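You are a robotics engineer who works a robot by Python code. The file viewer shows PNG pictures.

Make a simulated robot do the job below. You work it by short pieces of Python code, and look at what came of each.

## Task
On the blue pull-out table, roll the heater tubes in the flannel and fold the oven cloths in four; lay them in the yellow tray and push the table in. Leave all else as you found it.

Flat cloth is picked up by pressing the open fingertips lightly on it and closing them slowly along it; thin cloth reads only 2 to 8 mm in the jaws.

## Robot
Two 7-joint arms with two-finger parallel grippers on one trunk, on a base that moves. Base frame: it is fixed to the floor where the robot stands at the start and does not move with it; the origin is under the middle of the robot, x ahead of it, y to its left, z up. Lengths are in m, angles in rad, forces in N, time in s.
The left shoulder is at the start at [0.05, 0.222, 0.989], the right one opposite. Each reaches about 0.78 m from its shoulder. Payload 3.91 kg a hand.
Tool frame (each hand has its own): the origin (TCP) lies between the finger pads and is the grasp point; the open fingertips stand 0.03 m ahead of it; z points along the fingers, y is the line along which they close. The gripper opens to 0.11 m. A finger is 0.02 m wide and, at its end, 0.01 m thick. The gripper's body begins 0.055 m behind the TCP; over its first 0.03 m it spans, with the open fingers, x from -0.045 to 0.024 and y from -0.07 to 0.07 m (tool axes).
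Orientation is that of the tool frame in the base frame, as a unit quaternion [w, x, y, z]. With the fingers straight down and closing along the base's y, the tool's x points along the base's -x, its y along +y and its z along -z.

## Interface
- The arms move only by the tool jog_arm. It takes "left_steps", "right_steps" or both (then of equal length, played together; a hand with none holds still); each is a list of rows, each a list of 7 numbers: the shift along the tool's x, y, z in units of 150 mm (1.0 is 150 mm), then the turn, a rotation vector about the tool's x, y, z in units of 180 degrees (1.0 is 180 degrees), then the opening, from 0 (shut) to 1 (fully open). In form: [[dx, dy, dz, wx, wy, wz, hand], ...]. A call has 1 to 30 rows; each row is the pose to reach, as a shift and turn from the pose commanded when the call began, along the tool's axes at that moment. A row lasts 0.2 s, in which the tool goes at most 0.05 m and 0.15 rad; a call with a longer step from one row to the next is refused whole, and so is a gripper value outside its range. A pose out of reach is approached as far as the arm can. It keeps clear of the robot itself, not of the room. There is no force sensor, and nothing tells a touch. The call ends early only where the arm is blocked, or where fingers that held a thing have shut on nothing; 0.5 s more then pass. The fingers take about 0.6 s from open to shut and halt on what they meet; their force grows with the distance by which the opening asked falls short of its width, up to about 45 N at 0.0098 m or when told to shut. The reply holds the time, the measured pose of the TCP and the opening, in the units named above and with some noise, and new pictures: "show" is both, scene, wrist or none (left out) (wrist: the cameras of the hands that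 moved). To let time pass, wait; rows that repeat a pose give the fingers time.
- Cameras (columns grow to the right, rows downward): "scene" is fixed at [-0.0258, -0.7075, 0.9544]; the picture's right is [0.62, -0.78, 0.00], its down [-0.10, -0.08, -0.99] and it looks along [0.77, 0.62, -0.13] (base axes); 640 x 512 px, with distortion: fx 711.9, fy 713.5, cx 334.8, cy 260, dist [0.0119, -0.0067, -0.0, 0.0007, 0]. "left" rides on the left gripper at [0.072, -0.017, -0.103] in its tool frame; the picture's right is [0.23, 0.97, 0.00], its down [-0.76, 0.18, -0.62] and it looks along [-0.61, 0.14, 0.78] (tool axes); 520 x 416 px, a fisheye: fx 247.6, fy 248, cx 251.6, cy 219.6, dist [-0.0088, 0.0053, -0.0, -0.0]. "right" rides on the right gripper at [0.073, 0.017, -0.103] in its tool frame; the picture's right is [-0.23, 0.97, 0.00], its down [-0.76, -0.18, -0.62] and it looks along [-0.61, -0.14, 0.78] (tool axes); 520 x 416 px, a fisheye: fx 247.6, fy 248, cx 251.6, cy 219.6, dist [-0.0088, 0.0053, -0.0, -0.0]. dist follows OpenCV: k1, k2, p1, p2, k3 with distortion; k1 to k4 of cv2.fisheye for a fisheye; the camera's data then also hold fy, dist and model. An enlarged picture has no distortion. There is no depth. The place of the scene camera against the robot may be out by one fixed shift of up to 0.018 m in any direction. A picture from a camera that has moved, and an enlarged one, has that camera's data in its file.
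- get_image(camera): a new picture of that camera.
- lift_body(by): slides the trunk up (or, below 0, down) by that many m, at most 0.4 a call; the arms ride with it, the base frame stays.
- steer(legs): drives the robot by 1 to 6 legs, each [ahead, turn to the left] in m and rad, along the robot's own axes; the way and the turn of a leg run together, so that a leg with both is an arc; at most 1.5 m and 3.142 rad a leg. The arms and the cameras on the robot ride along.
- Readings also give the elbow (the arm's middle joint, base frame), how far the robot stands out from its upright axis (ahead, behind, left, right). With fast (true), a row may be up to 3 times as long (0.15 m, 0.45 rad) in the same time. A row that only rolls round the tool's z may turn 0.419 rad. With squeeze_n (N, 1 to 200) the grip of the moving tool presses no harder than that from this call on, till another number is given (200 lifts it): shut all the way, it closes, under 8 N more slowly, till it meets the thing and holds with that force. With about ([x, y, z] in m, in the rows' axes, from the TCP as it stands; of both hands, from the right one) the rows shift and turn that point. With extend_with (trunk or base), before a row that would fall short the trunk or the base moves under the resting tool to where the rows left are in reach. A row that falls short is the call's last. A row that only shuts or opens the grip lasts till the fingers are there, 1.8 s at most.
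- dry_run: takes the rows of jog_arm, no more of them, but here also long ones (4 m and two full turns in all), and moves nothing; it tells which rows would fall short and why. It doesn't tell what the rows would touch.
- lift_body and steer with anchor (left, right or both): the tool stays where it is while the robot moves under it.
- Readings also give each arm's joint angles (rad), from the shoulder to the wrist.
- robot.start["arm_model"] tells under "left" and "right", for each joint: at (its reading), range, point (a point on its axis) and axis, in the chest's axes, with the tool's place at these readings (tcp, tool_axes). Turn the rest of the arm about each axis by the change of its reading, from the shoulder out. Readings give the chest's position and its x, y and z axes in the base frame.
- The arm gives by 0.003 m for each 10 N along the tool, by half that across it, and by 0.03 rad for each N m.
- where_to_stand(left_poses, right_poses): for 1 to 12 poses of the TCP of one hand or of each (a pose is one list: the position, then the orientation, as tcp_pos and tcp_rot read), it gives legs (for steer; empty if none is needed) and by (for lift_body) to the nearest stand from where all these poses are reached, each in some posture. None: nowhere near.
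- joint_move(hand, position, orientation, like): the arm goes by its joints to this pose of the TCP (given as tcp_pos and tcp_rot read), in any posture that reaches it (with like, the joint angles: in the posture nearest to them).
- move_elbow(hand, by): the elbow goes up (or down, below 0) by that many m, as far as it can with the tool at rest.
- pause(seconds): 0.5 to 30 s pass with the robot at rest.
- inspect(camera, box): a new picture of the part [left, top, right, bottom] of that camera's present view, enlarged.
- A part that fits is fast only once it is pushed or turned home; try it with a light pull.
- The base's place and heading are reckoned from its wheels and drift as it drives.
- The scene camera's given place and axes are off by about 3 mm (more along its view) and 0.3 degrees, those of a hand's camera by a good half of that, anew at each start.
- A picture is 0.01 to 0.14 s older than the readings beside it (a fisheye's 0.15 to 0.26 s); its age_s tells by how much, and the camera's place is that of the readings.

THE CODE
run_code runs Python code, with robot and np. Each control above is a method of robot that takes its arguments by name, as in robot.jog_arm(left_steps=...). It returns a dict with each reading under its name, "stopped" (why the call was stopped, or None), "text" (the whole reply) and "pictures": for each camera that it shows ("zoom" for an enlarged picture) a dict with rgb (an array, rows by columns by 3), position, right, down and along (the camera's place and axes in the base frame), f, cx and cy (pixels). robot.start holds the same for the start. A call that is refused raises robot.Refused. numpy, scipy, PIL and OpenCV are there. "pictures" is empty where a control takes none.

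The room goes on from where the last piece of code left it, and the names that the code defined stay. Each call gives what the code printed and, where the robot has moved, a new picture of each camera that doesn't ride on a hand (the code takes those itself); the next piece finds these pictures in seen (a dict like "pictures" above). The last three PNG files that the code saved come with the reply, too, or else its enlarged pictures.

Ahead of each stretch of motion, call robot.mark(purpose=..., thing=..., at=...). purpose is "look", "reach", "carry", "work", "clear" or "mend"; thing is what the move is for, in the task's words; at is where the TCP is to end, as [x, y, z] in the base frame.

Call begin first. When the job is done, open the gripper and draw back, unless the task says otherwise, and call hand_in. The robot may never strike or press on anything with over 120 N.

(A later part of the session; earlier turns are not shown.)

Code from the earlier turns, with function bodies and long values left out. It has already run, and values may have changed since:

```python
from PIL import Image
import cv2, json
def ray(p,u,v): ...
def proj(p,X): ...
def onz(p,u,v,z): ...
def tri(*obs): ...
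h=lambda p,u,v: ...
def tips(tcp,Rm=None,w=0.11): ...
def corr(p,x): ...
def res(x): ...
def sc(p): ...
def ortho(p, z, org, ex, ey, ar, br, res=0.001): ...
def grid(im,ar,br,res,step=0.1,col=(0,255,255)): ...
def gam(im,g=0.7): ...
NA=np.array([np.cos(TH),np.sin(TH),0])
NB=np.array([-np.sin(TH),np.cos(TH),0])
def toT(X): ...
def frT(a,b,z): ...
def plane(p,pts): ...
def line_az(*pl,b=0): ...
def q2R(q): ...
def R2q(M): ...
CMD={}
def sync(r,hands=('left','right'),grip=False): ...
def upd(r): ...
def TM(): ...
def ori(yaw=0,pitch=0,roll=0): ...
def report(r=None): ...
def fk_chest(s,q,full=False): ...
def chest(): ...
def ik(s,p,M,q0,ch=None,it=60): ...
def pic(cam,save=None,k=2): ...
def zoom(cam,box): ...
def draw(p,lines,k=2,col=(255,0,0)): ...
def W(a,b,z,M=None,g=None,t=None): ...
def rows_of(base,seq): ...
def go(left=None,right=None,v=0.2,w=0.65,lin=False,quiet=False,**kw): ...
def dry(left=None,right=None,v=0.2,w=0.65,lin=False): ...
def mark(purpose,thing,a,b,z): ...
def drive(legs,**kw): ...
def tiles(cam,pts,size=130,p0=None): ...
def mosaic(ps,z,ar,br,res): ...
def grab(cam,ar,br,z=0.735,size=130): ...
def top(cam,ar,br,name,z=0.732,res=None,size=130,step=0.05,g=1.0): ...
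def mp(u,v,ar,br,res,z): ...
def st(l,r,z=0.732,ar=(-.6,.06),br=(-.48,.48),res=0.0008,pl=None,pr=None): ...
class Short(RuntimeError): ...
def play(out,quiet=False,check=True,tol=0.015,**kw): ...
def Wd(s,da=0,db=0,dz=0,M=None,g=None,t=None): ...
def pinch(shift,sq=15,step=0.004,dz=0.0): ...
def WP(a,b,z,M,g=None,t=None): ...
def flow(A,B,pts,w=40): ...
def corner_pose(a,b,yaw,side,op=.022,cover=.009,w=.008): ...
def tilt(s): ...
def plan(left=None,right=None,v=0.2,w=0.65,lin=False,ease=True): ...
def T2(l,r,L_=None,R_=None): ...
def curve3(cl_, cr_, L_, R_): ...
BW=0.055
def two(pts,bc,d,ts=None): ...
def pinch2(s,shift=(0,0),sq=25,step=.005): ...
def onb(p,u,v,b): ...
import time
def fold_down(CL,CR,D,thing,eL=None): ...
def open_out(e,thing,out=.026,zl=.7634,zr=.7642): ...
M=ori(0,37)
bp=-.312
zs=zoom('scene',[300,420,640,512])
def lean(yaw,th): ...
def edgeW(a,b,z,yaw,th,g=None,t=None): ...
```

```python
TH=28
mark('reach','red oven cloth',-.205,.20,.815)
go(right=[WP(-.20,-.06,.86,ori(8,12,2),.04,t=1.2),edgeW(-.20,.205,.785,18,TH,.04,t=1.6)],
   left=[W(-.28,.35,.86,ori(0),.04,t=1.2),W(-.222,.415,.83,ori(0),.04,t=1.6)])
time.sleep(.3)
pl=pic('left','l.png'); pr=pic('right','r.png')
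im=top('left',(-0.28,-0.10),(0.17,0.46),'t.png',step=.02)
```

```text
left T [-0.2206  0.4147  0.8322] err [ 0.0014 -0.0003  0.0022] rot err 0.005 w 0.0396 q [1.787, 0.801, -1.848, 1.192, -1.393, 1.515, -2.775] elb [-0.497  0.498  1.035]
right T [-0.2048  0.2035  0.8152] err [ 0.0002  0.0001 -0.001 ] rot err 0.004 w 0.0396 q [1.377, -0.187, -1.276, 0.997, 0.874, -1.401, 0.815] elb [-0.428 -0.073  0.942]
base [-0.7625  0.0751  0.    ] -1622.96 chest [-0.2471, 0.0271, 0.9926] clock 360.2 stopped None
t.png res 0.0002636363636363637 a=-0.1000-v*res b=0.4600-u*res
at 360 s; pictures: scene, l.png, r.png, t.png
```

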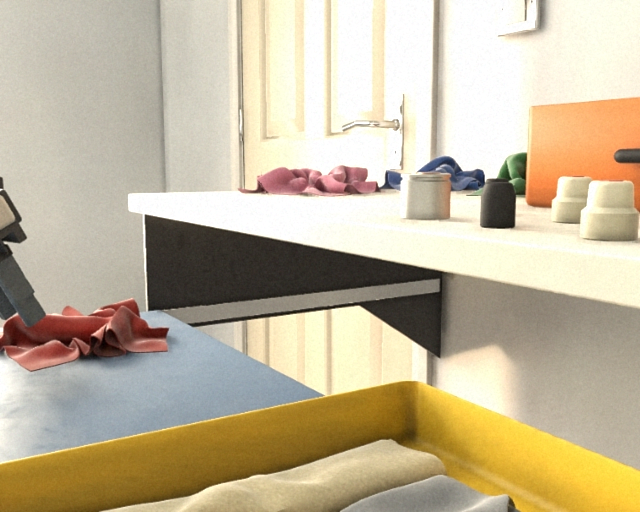

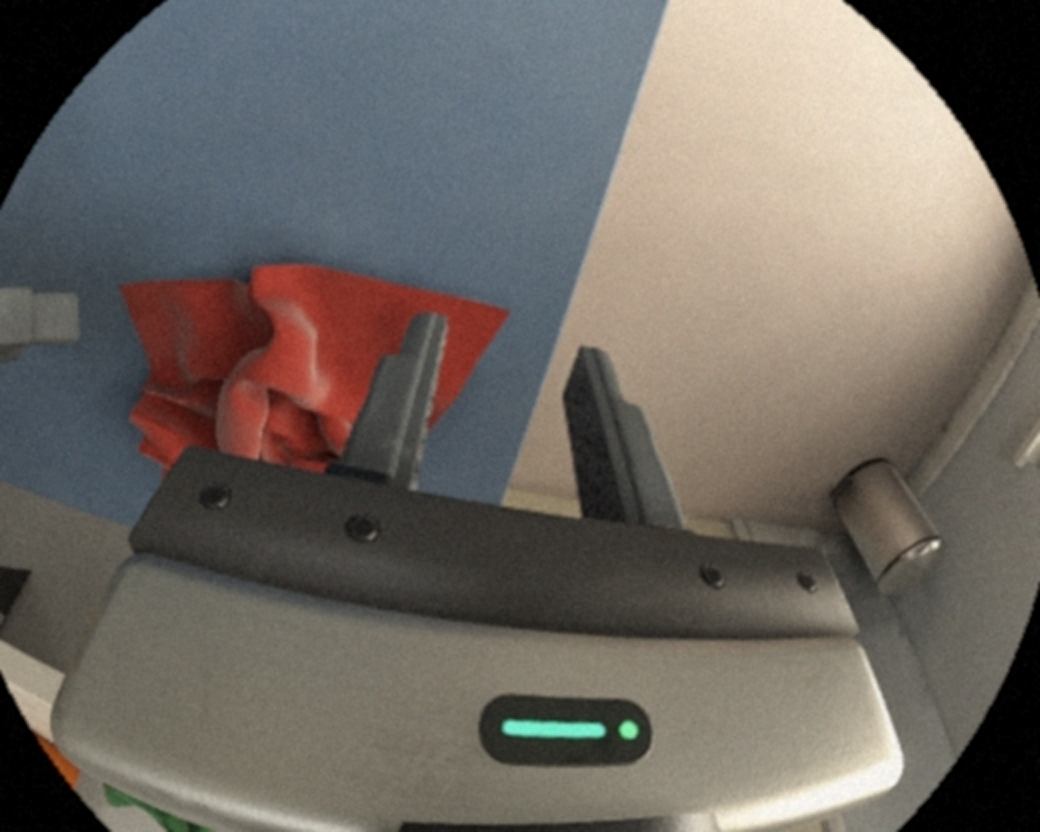

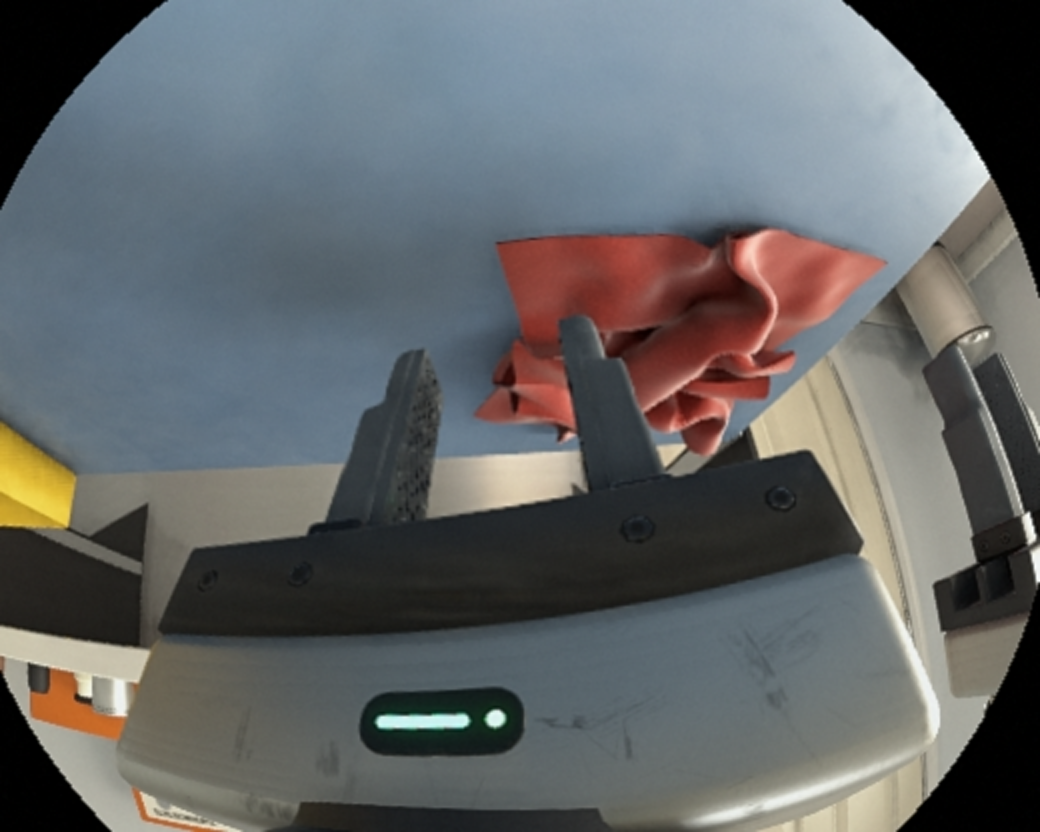

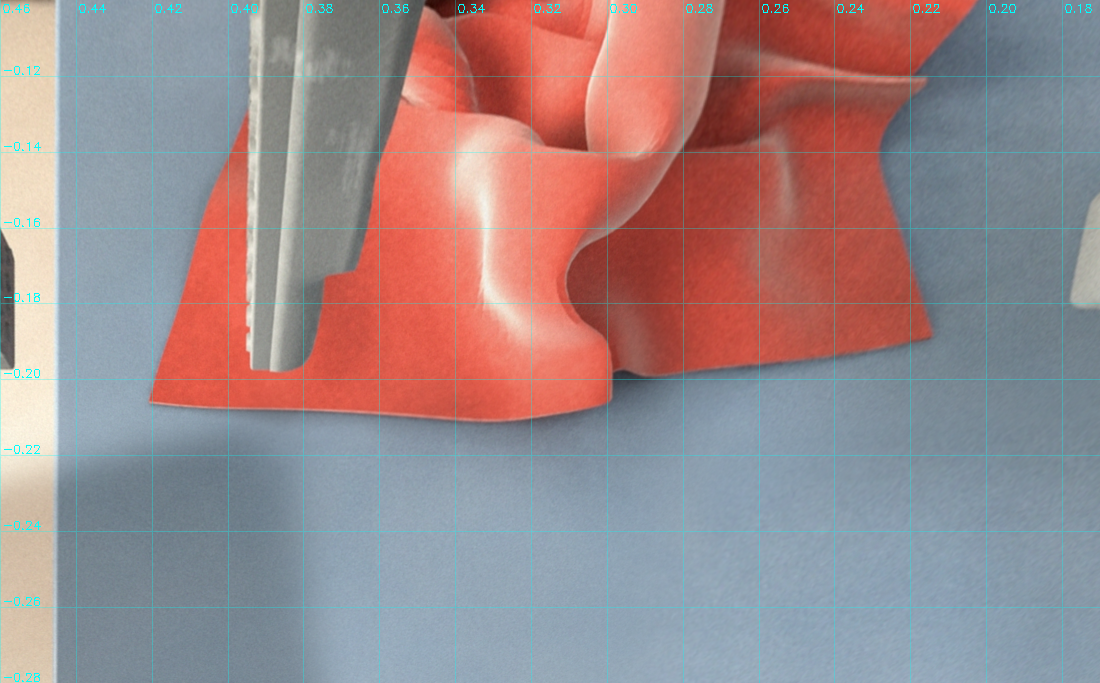

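```python
LEAN=28
print(NA,NB)
TH=float(np.arctan2(NA[1],NA[0])); print(TH); report()
print(T2((121,286),(497,242)),toT(onz(*h(pr,497,242),.732)),T2((509,311),(887,262)))
im=top('right',(-0.24,-0.10),(0.17,0.33),'t.png',step=.02)
```

```text
[ 0.9472 -0.3206  0.    ] [0.3206 0.9472 0.    ]
-0.32637657012293964
left T [-0.2206  0.4147  0.8322] err [ 0.0014 -0.0003  0.0022] rot err 0.005 w 0.0396 q [1.787, 0.801, -1.848, 1.192, -1.393, 1.515, -2.775] elb [-0.497  0.498  1.035]
right T [-0.2048  0.2035  0.8152] err [ 0.0002  0.0001 -0.001 ] rot err 0.004 w 0.0396 q [1.377, -0.187, -1.276, 0.997, 0.874, -1.401, 0.815] elb [-0.428 -0.073  0.942]
base [-0.7625  0.0751  0.    ] 0.02 chest [-0.2471, 0.0271, 0.9926] clock 360.2 stopped None
(array([-0.1866,  0.2125,  0.7294]), 0.0007) [-0.188   0.2119  0.732 ] (array([-0.204 ,  0.4201,  0.7285]), 0.0007)
t.png res 0.00014545454545454546 a=-0.1000-v*res b=0.3300-u*res
at 360 s; pictures: t.png
```

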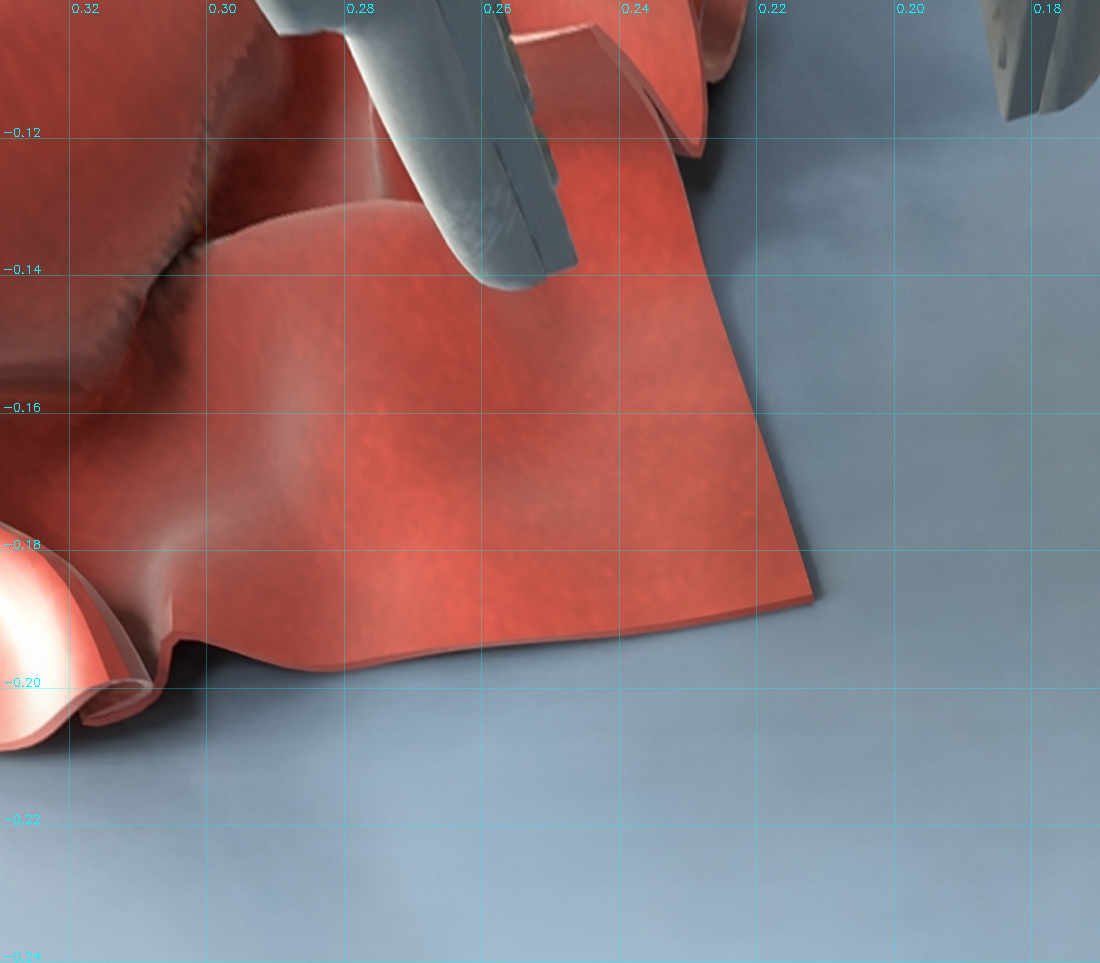

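```python
c,u=corner_pose(-0.187,0.2125,13,+1,op=.040,cover=.010,w=.006); print(c,u)
w1=edgeW(c[0],c[1],.745,13,LEAN,.04,t=.6); w2=edgeW(c[0],c[1],.7290,13,LEAN,.04,t=.4)
x=toT(w2['p']); mark('reach','red oven cloth',*x)
go(right=[w1,w2])
time.sleep(.3)
zr=zoom('right',[170,100,350,280]); Image.fromarray(cv2.resize(zr['rgb'],None,fx=1.6,fy=1.6,interpolation=cv2.INTER_CUBIC)).save('b.png')
zs=zoom('scene',[0,300,100,380]); Image.fromarray(cv2.resize(zs['rgb'],None,fx=1.6,fy=1.6,interpolation=cv2.INTER_CUBIC)).save('c.png')
```

```text
[-0.1879  0.2431] [-0.225   0.9744]
left T [-0.221   0.4146  0.8333] err [ 0.001  -0.0004  0.0033] rot err 0.008 w 0.0396 q [1.789, 0.801, -1.848, 1.192, -1.393, 1.515, -2.773] elb [-0.498  0.498  1.035]
right T [-0.193   0.2418  0.7627] err [ 0.     -0.0001  0.0025] rot err 0.008 w 0.0396 q [1.408, -0.41, -1.522, 0.59, 1.025, -1.169, 0.862] elb [-0.452 -0.01   0.95 ]
base [-0.7625  0.0751  0.    ] 0.02 chest [-0.2476, 0.0271, 0.9922] clock 361.4 stopped None
at 361 s; pictures: scene, b.png, c.png
```

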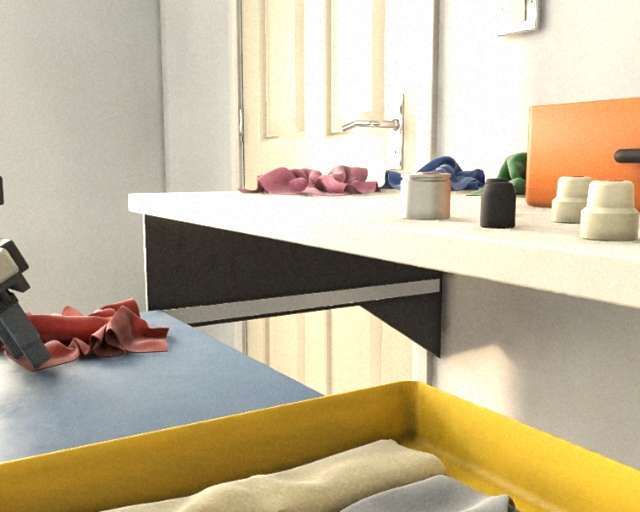

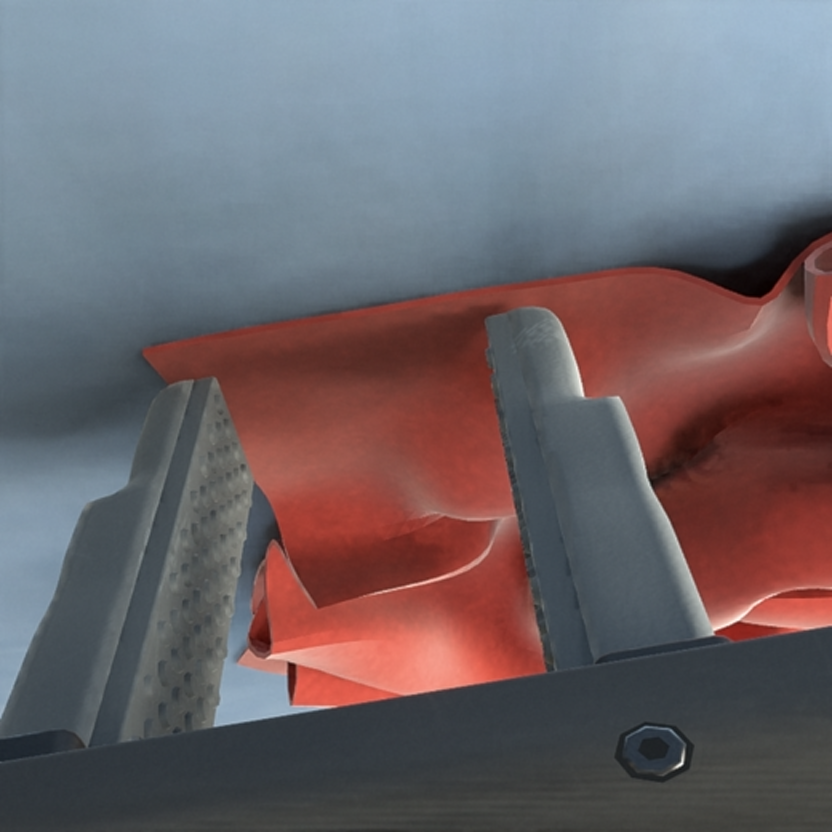

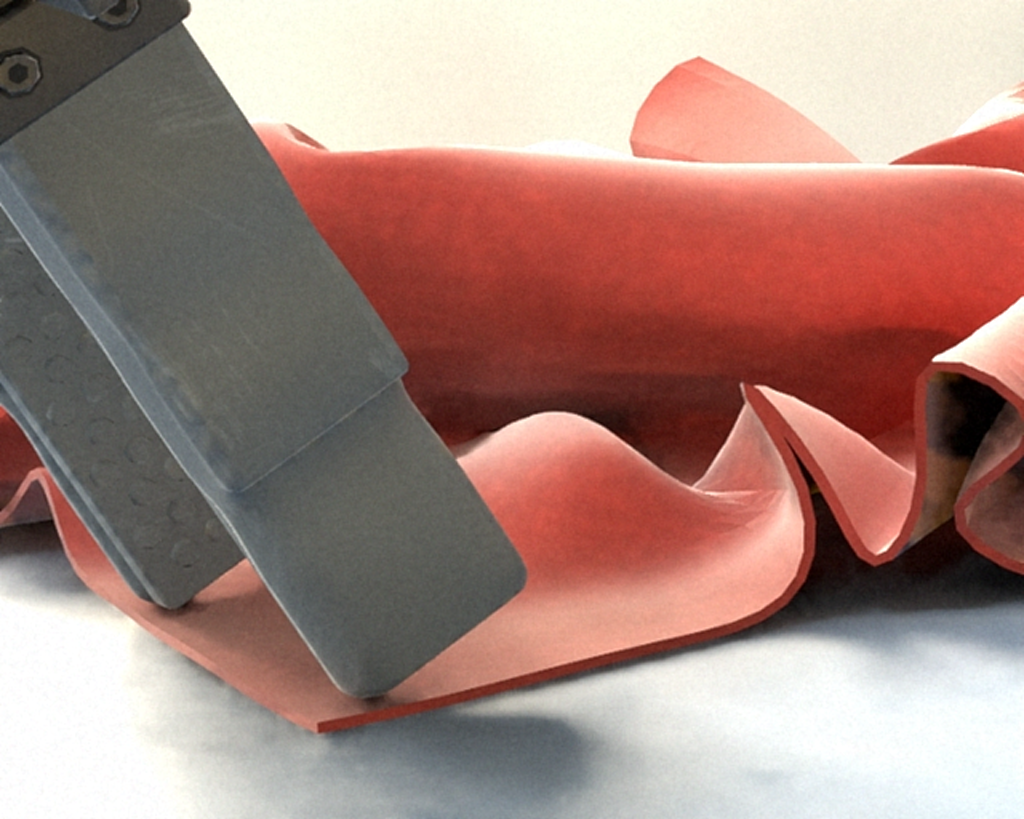

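```python
mark('work','red oven cloth',*x)
pinch2('right',shift=-u*.003,sq=20,step=.0065)
time.sleep(.4)
zr=zoom('right',[170,100,350,280]); Image.fromarray(cv2.resize(zr['rgb'],None,fx=1.6,fy=1.6,interpolation=cv2.INTER_CUBIC)).save('b.png')
zs=zoom('scene',[0,300,100,380]); Image.fromarray(cv2.resize(zs['rgb'],None,fx=1.6,fy=1.6,interpolation=cv2.INTER_CUBIC)).save('c.png')
```

```text
right width 0.0022 z 0.7626 clock 364.6
at 365 s; pictures: scene, b.png, c.png
```

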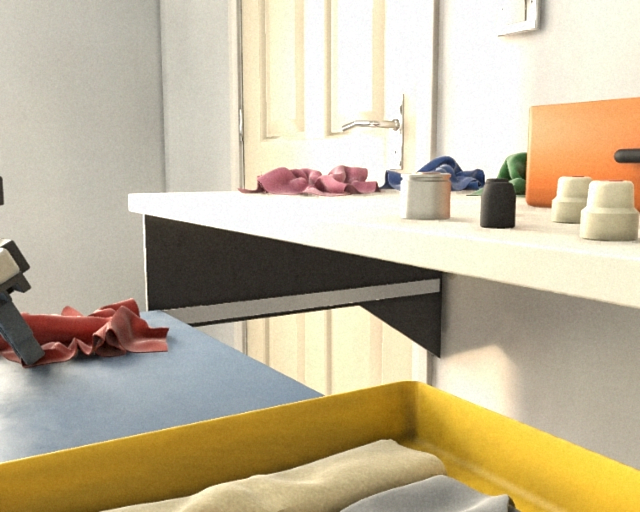

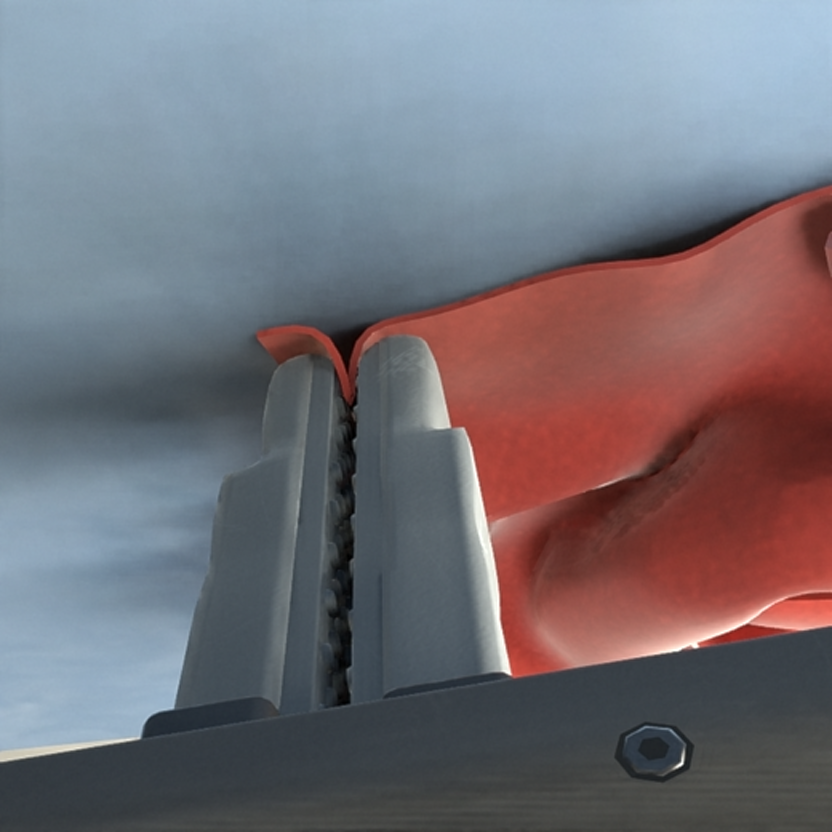

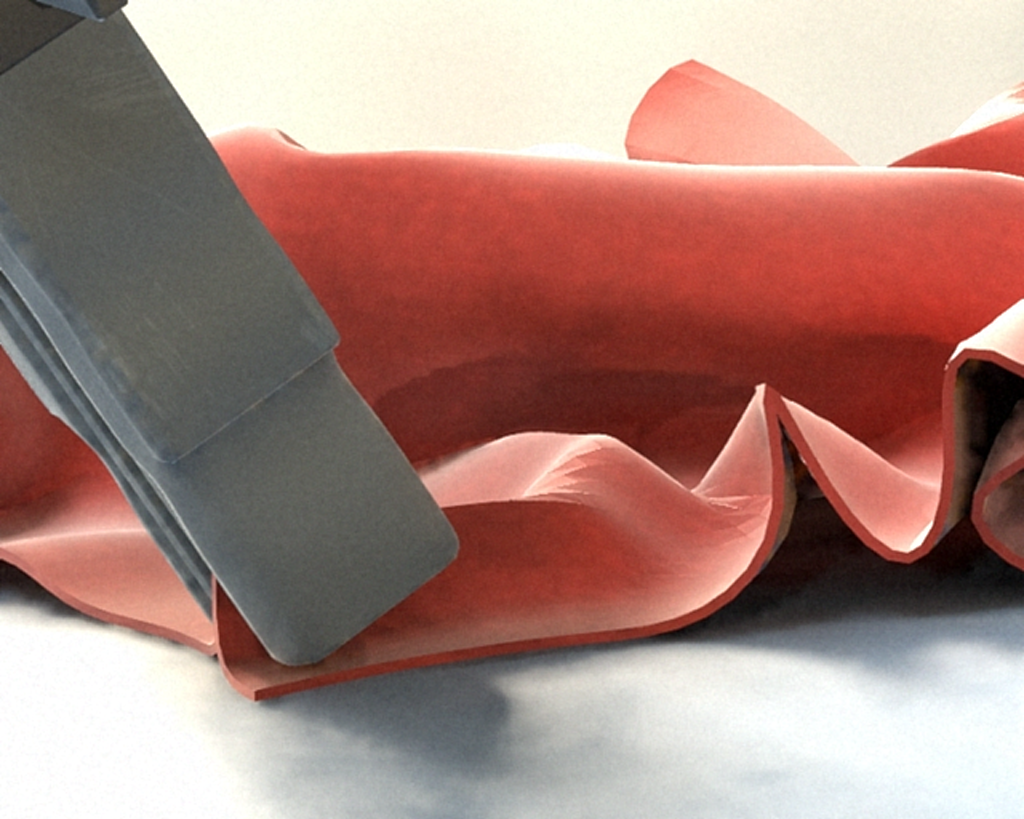

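```python
mark('reach','red oven cloth',-.20,.39,.795)
go(right=[Wd('right',-.003,-.02,.012,g=0,t=.6)],left=[W(-.203,.392,.795,ori(-5),.04,t=.6)],squeeze_n=20)
time.sleep(.3)
pl=pic('left','l.png')
im=top('left',(-0.26,-0.12),(0.28,0.46),'t.png',step=.02)
```

```text
left T [-0.2015  0.3921  0.7971] err [0.0015 0.0001 0.0021] rot err 0.007 w 0.0396 q [1.702, 0.707, -1.843, 1.1, -1.401, 1.45, -2.855] elb [-0.477  0.475  1.018]
right T [-0.1954  0.2189  0.7712] err [-0.0001 -0.0001 -0.001 ] rot err 0.006 w 0.0022 q [1.419, -0.283, -1.511, 0.796, 1.007, -1.232, 0.929] elb [-0.436 -0.045  0.951]
base [-0.7625  0.0751  0.    ] 0.02 chest [-0.2471, 0.0272, 0.992] clock 365.9 stopped None
t.png res 0.00016363636363636363 a=-0.1200-v*res b=0.4600-u*res
at 366 s; pictures: scene, l.png, t.png
```

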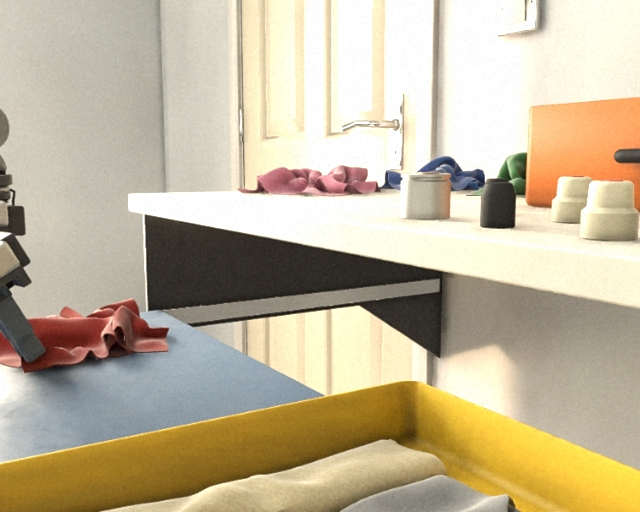

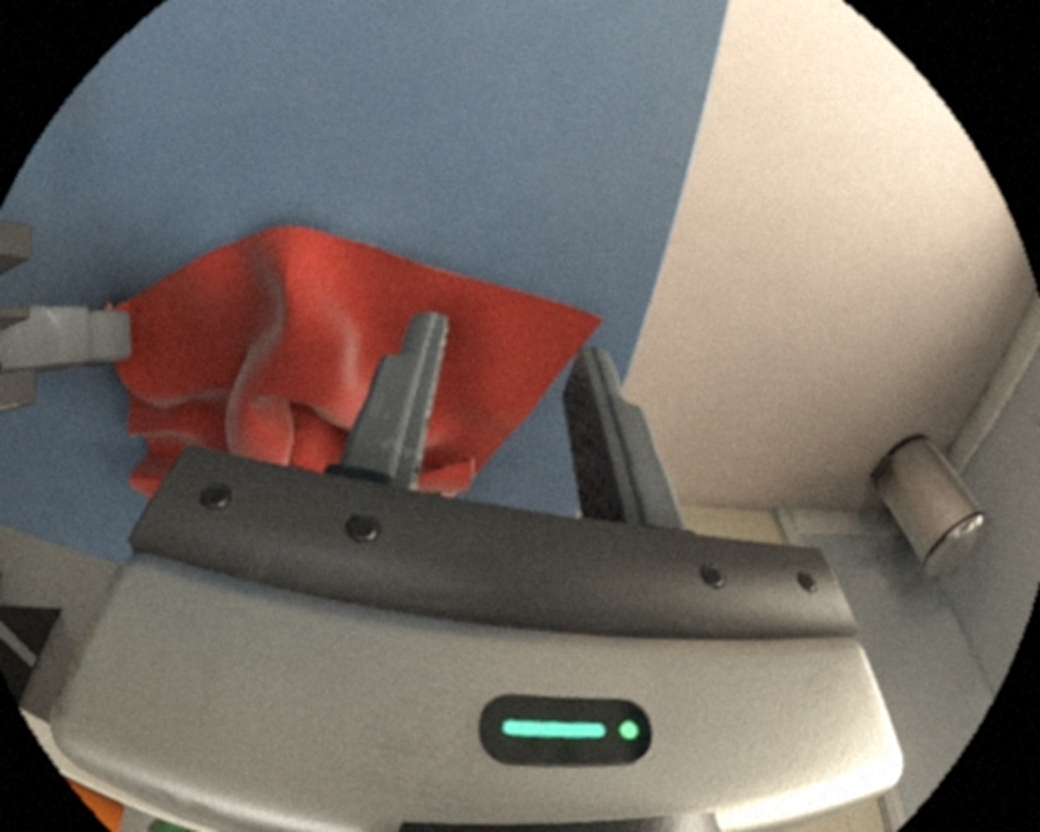

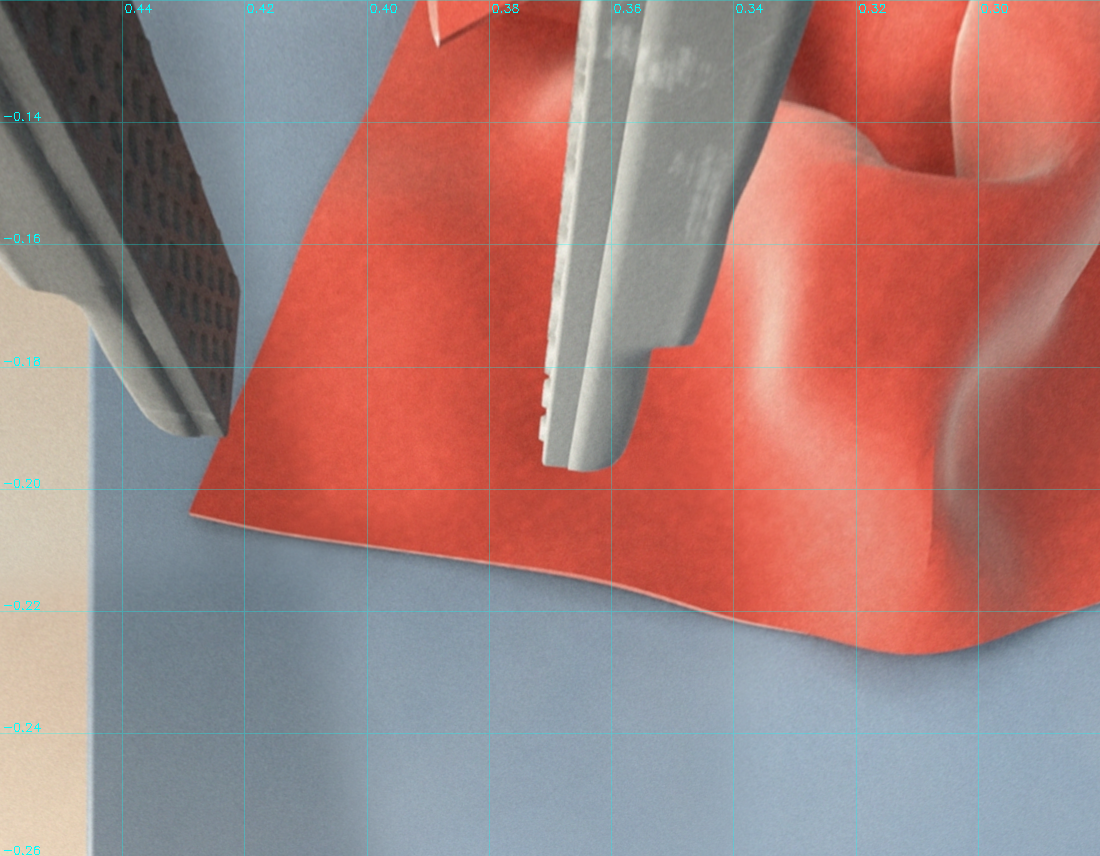

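```python
c,u=corner_pose(-0.204,0.429,-12,-1,op=.040,cover=.010,w=.009); c=c-np.array([.0015,0]); print(c,u)
M=ori(-10)
mark('reach','red oven cloth',c[0],c[1],.7585)
go(left=[W(c[0],c[1],.771,M,.04,t=.4),W(c[0],c[1],.7580,M,.04,t=.4)])
mark('work','red oven cloth',c[0],c[1],.7585)
pinch2('left',shift=u*.013,sq=20,step=.0065)
time.sleep(.4)
pl=pic('left','l.png'); pr=pic('right','r.png')
print(toT(CMD['left'][0]+.03*CMD['left'][1][:,2]),toT(CMD['right'][0]+.03*CMD['right'][1][:,2]))
```

```text
[-0.2029  0.3978] [-0.2079 -0.9781]
left T [-0.2011  0.3975  0.7618] err [ 0.0019 -0.0003  0.0038] rot err 0.007 w 0.0396 q [1.651, 0.702, -1.883, 1.079, -1.395, 1.367, -2.964] elb [-0.474  0.475  1.005]
right T [-0.1954  0.2188  0.7709] err [-0.     -0.0002 -0.0013] rot err 0.006 w 0.0022 q [1.417, -0.284, -1.513, 0.796, 1.005, -1.23, 0.929] elb [-0.436 -0.045  0.951]
base [-0.7625  0.0751  0.    ] 0.02 chest [-0.2471, 0.0271, 0.9925] clock 367.3 stopped None
left width 0.0024 z 0.7617 clock 369.2
[-0.2056  0.3851  0.728 ] [-0.1816  0.2221  0.7457]
at 369 s; pictures: scene, l.png, r.png
```

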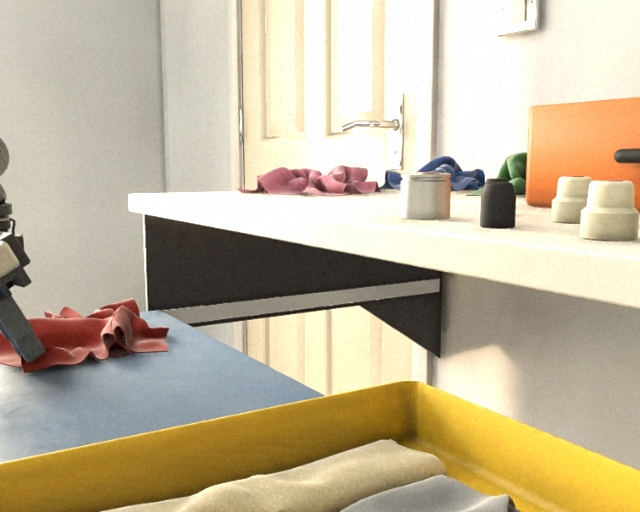

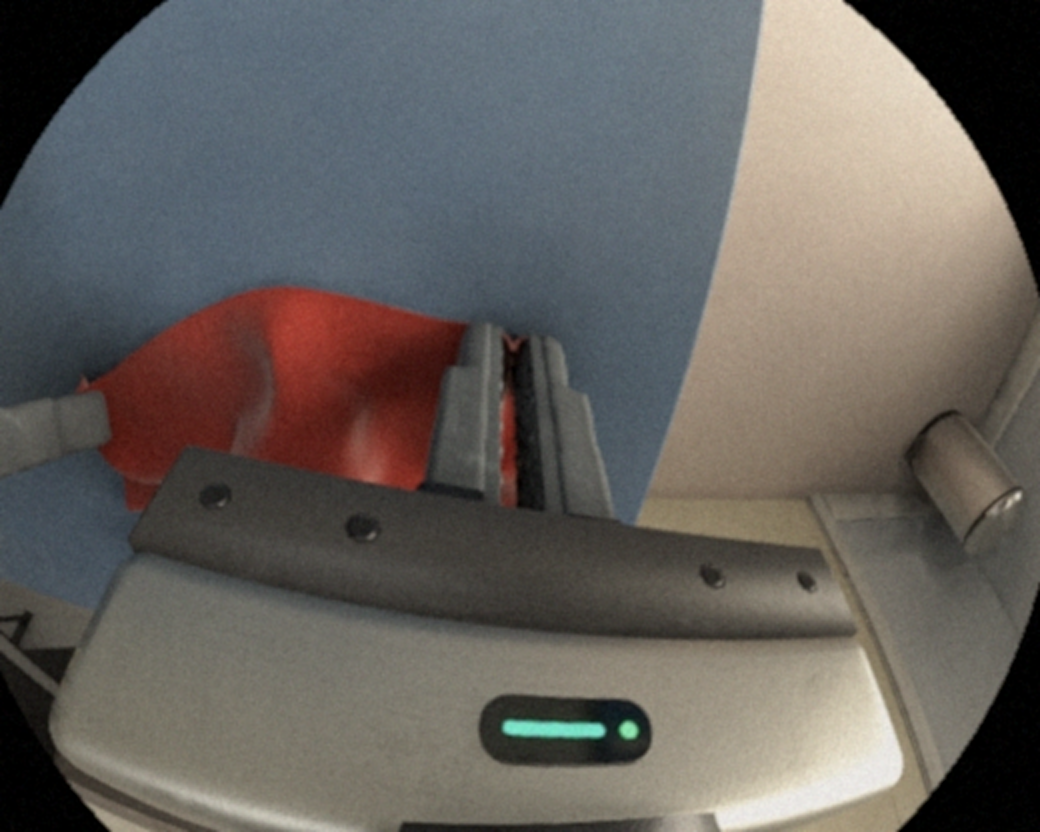

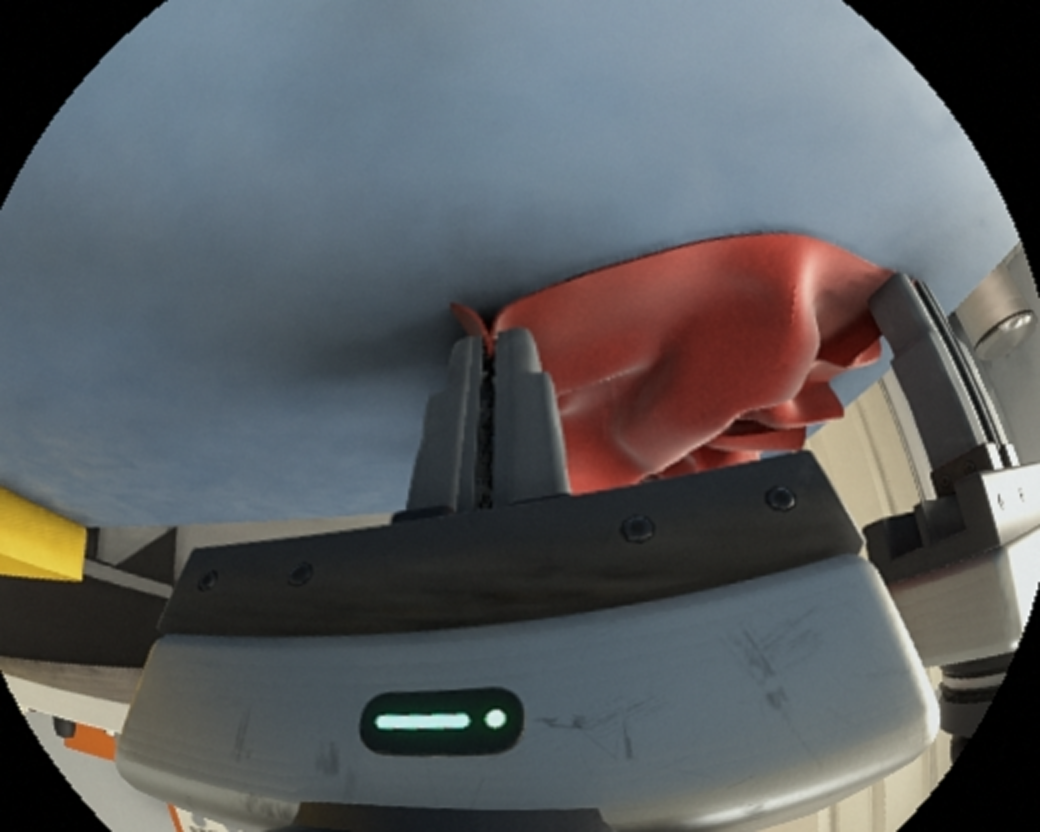

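```python
D=.174
mark('work','red oven cloth',-.425,BW-D/2,1.065)
Lw=[WP(-.212,.380,.765,ori(-7),0),WP(-.28,.225+D/2,.89,ori(-2,4),0),WP(-.37,.12+D/2,.995,ori(0,8),0),WP(-.42,BW+D/2,1.035,ori(0,10),0)]
Rw=[WP(-.196,.211,.772,lean(10,26),0),WP(-.28,.225-D/2,.89,lean(4,20),0),WP(-.37,.12-D/2,.995,ori(0,14),0),WP(-.42,BW-D/2,1.035,ori(0,10),0)]
for x_,y_,t in zip(Lw,Rw,[.6,1.0,1.0,.8]): x_['t']=t; y_['t']=t
go(left=Lw,right=Rw,squeeze_n=20)
time.sleep(.8)
pl=pic('left','l.png'); pr=pic('right','r.png')
```

```text
left T [-0.4247  0.1399  1.0644] err [ 0.0005 -0.0021 -0.0001] rot err 0.007 w 0.0024 q [2.363, 0.468, -1.567, 1.794, -0.972, 1.717, -1.772] elb [-0.521  0.414  1.187]
right T [-0.4252 -0.0325  1.0631] err [-0.     -0.0005 -0.0014] rot err 0.006 w 0.0022 q [2.276, 0.606, -1.466, 1.866, 2.124, -1.81, 1.353] elb [-0.519 -0.3    1.159]
base [-0.7624  0.0751  0.    ] 0.02 chest [-0.247, 0.0272, 0.9915] clock 373.3 stopped None
at 376 s; pictures: scene, l.png, r.png
```

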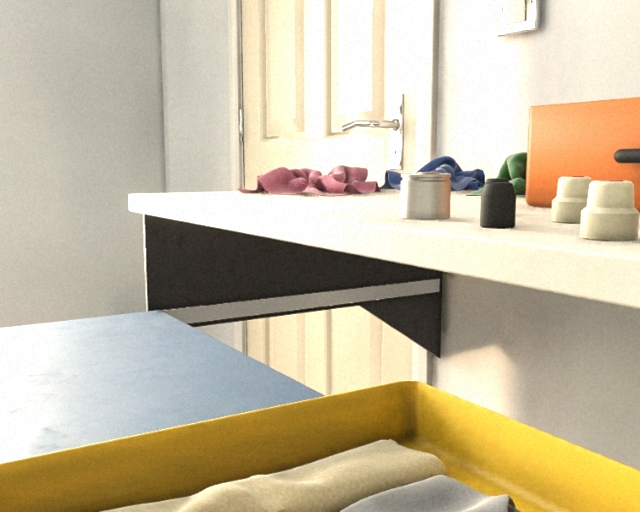

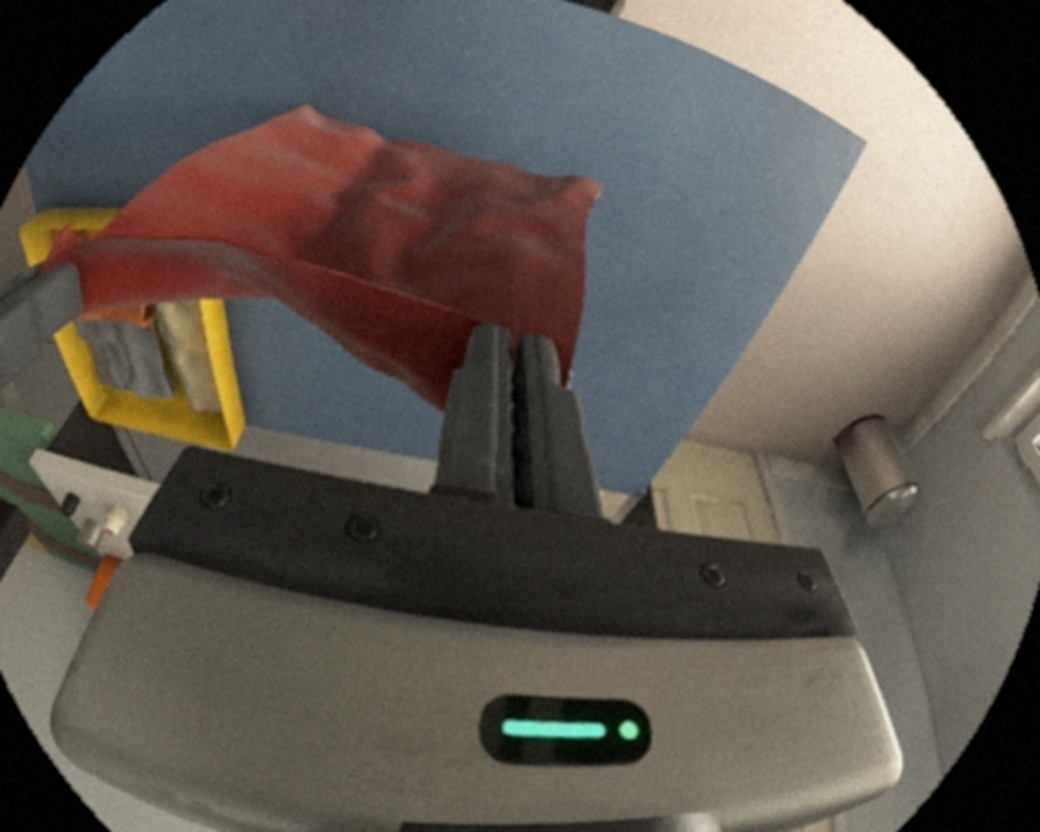

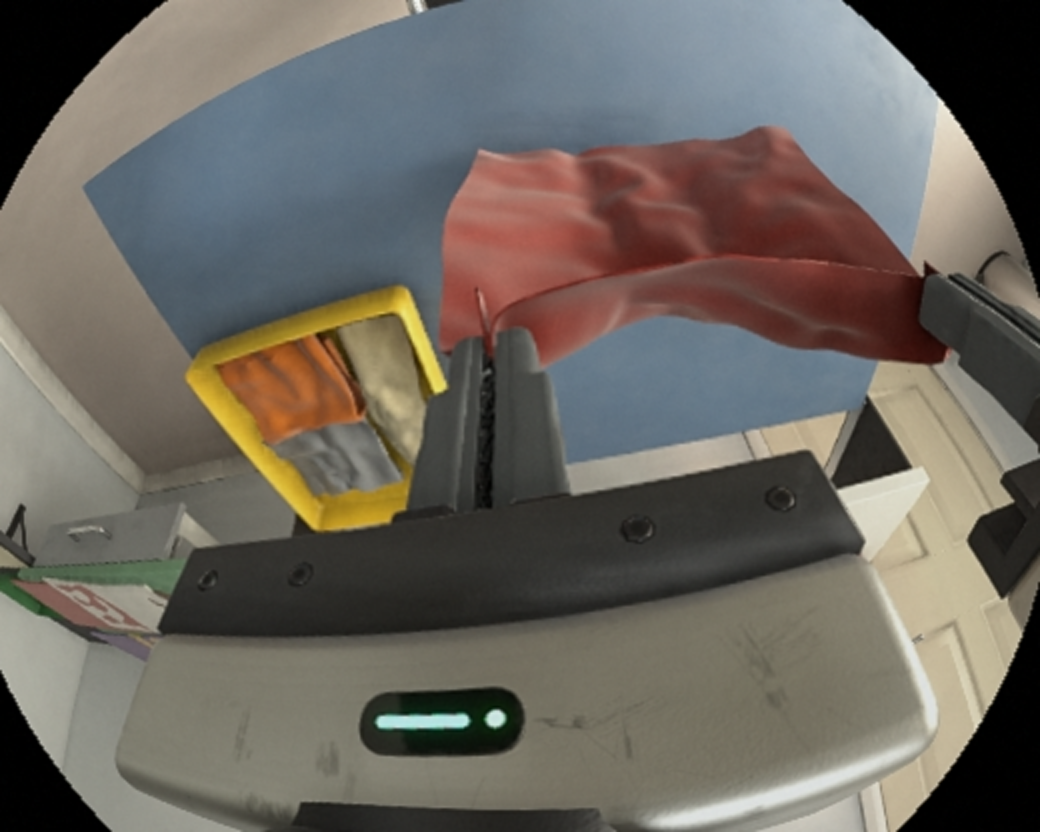

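```python
print(T2((305,107),(480,150)),T2((600,187),(770,128)),T2((385,140),(578,155)))
zl=zoom('left',[100,20,320,180]); Image.fromarray(cv2.resize(zl['rgb'],None,fx=2,fy=2,interpolation=cv2.INTER_CUBIC)).save('a.png')
zr=zoom('right',[200,30,430,190]); Image.fromarray(cv2.resize(zr['rgb'],None,fx=2,fy=2,interpolation=cv2.INTER_CUBIC)).save('b.png')
```

```text
(array([-0.4122, -0.0419,  0.7385]), 0.0023) (array([-0.3928,  0.2192,  0.734 ]), 0.0035) (array([-0.3937,  0.0349,  0.7508]), 0.0015)
at 376 s; pictures: a.png, b.png
```

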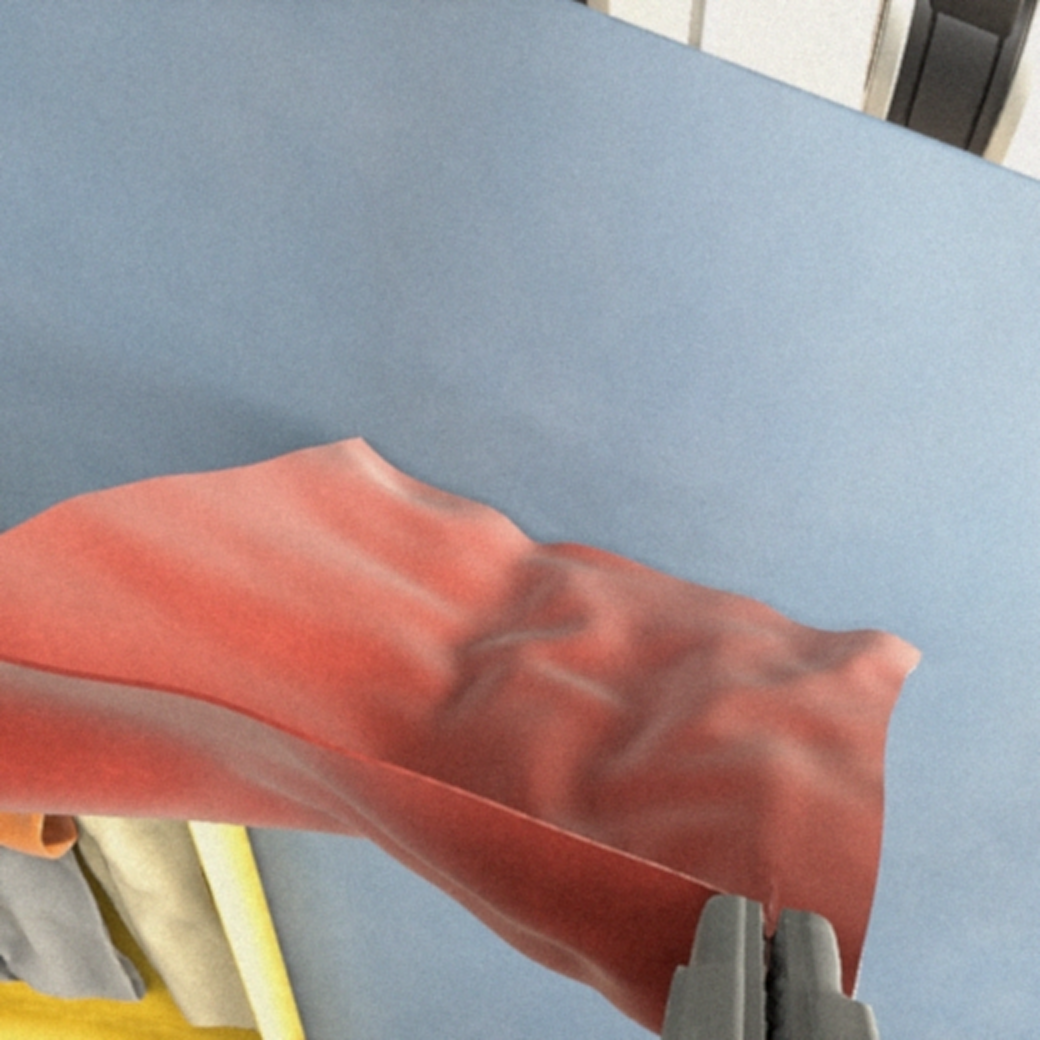

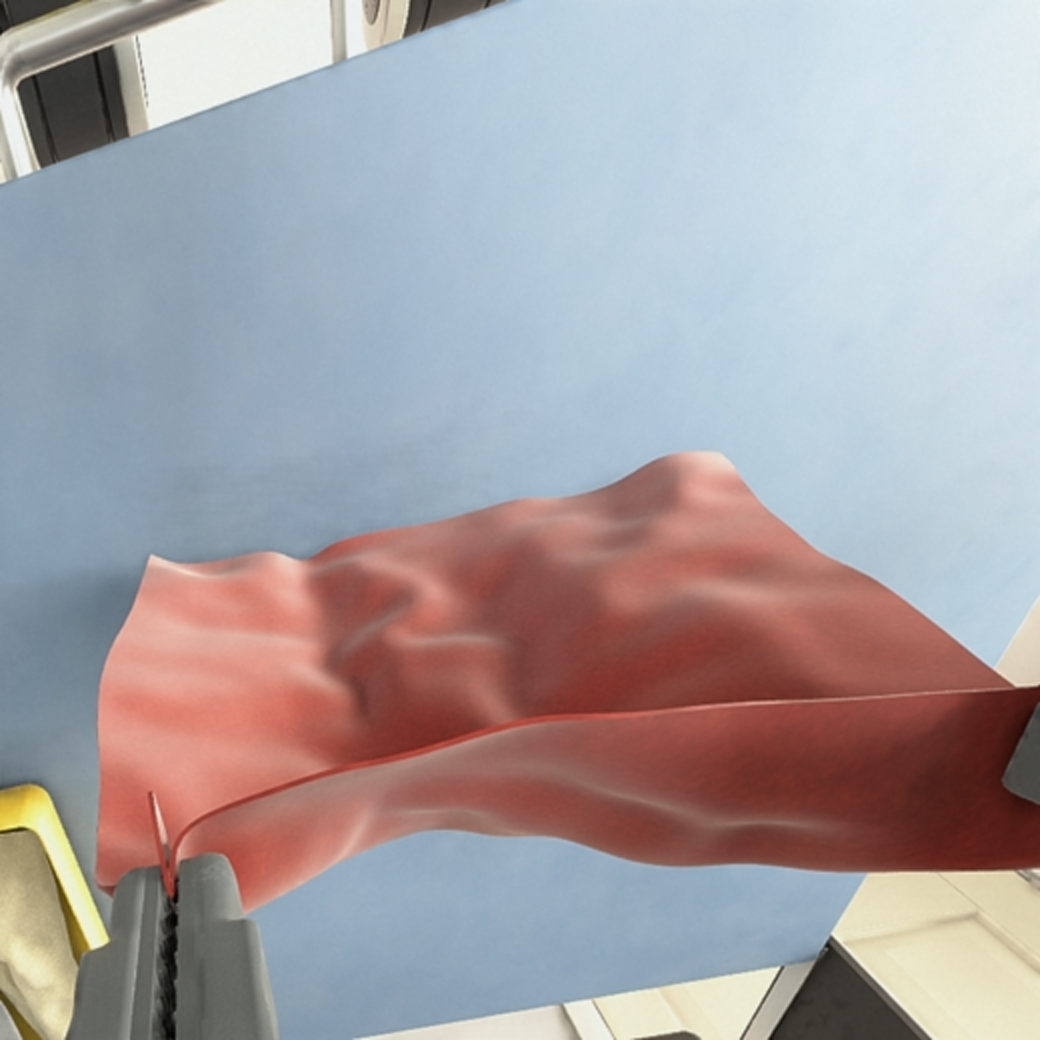

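```python
def two2(pts,bc,d,ts):
    """pts: (a,z,pitch left,pitch right,da right,dz right)"""
    L_=[WP(a,bc+d/2,z,ori(0,p),0,t) for (a,z,p,q,da,dz),t in zip(pts,ts)]
    R_=[WP(a+da,bc-d/2,z+dz,ori(0,q),0,t) for (a,z,p,q,da,dz),t in zip(pts,ts)]
    return dict(left=L_,right=R_)
lay=[(-.418,1.03,10,10,0,.012),(-.413,1.0,10,11,0,.012),(-.36,.97,10,16,.003,.010),(-.30,.927,8,23,.006,.008),(-.25,.864,5,28,.006,.005)]
back=[(-.285,.855,3,28,.006,.005),(-.315,.838,2,27,.006,.005)]
down=[(-.37,.77,0,26,.006,.005),(-.38,.7335,0,26,.006,.005)]
dry(**two2(lay+back+down,BW+.005,D,[.4,.4,.6,.6,.8,.4,.4,.6,.6]))
```

```text
DRY 24 rows: every row is in reach
at 376 s; pictures: scene
```

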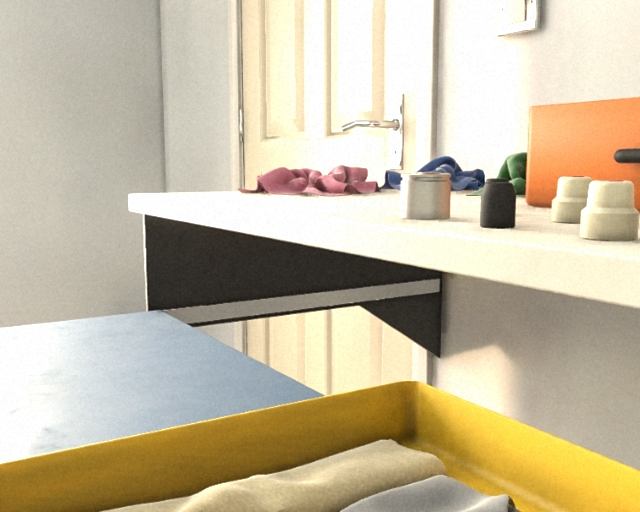

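```python
mark('work','red oven cloth',-.32,.066-D/2,.87)
go(**two2(lay+back,.066,D,[.4,.4,.6,.6,.8,.6,.4]),squeeze_n=20)
time.sleep(.3)
pl=pic('left','l.png'); pr=pic('right','r.png')
im=top([pl],(-0.46,-0.16),(-0.12,0.26),'t.png',step=.02)
```

```text
left T [-0.3141  0.1526  0.8685] err [ 0.0019 -0.0004  0.0005] rot err 0.008 w 0.0024 q [1.93, 0.442, -1.819, 1.667, -1.293, 1.447, -1.974] elb [-0.453  0.407  1.085]
right T [-0.3224 -0.0212  0.8691] err [ 0.0002 -0.0002 -0.0006] rot err 0.003 w 0.0022 q [1.913, 0.607, -1.78, 2.073, 1.339, -1.377, 1.504] elb [-0.47  -0.301  1.074]
base [-0.7624  0.0751  0.    ] 0.02 chest [-0.247, 0.0272, 0.9918] clock 380.4 stopped None
t.png res 0.00034545454545454544 a=-0.1600-v*res b=0.2600-u*res
at 380 s; pictures: scene, l.png, r.png, t.png
```

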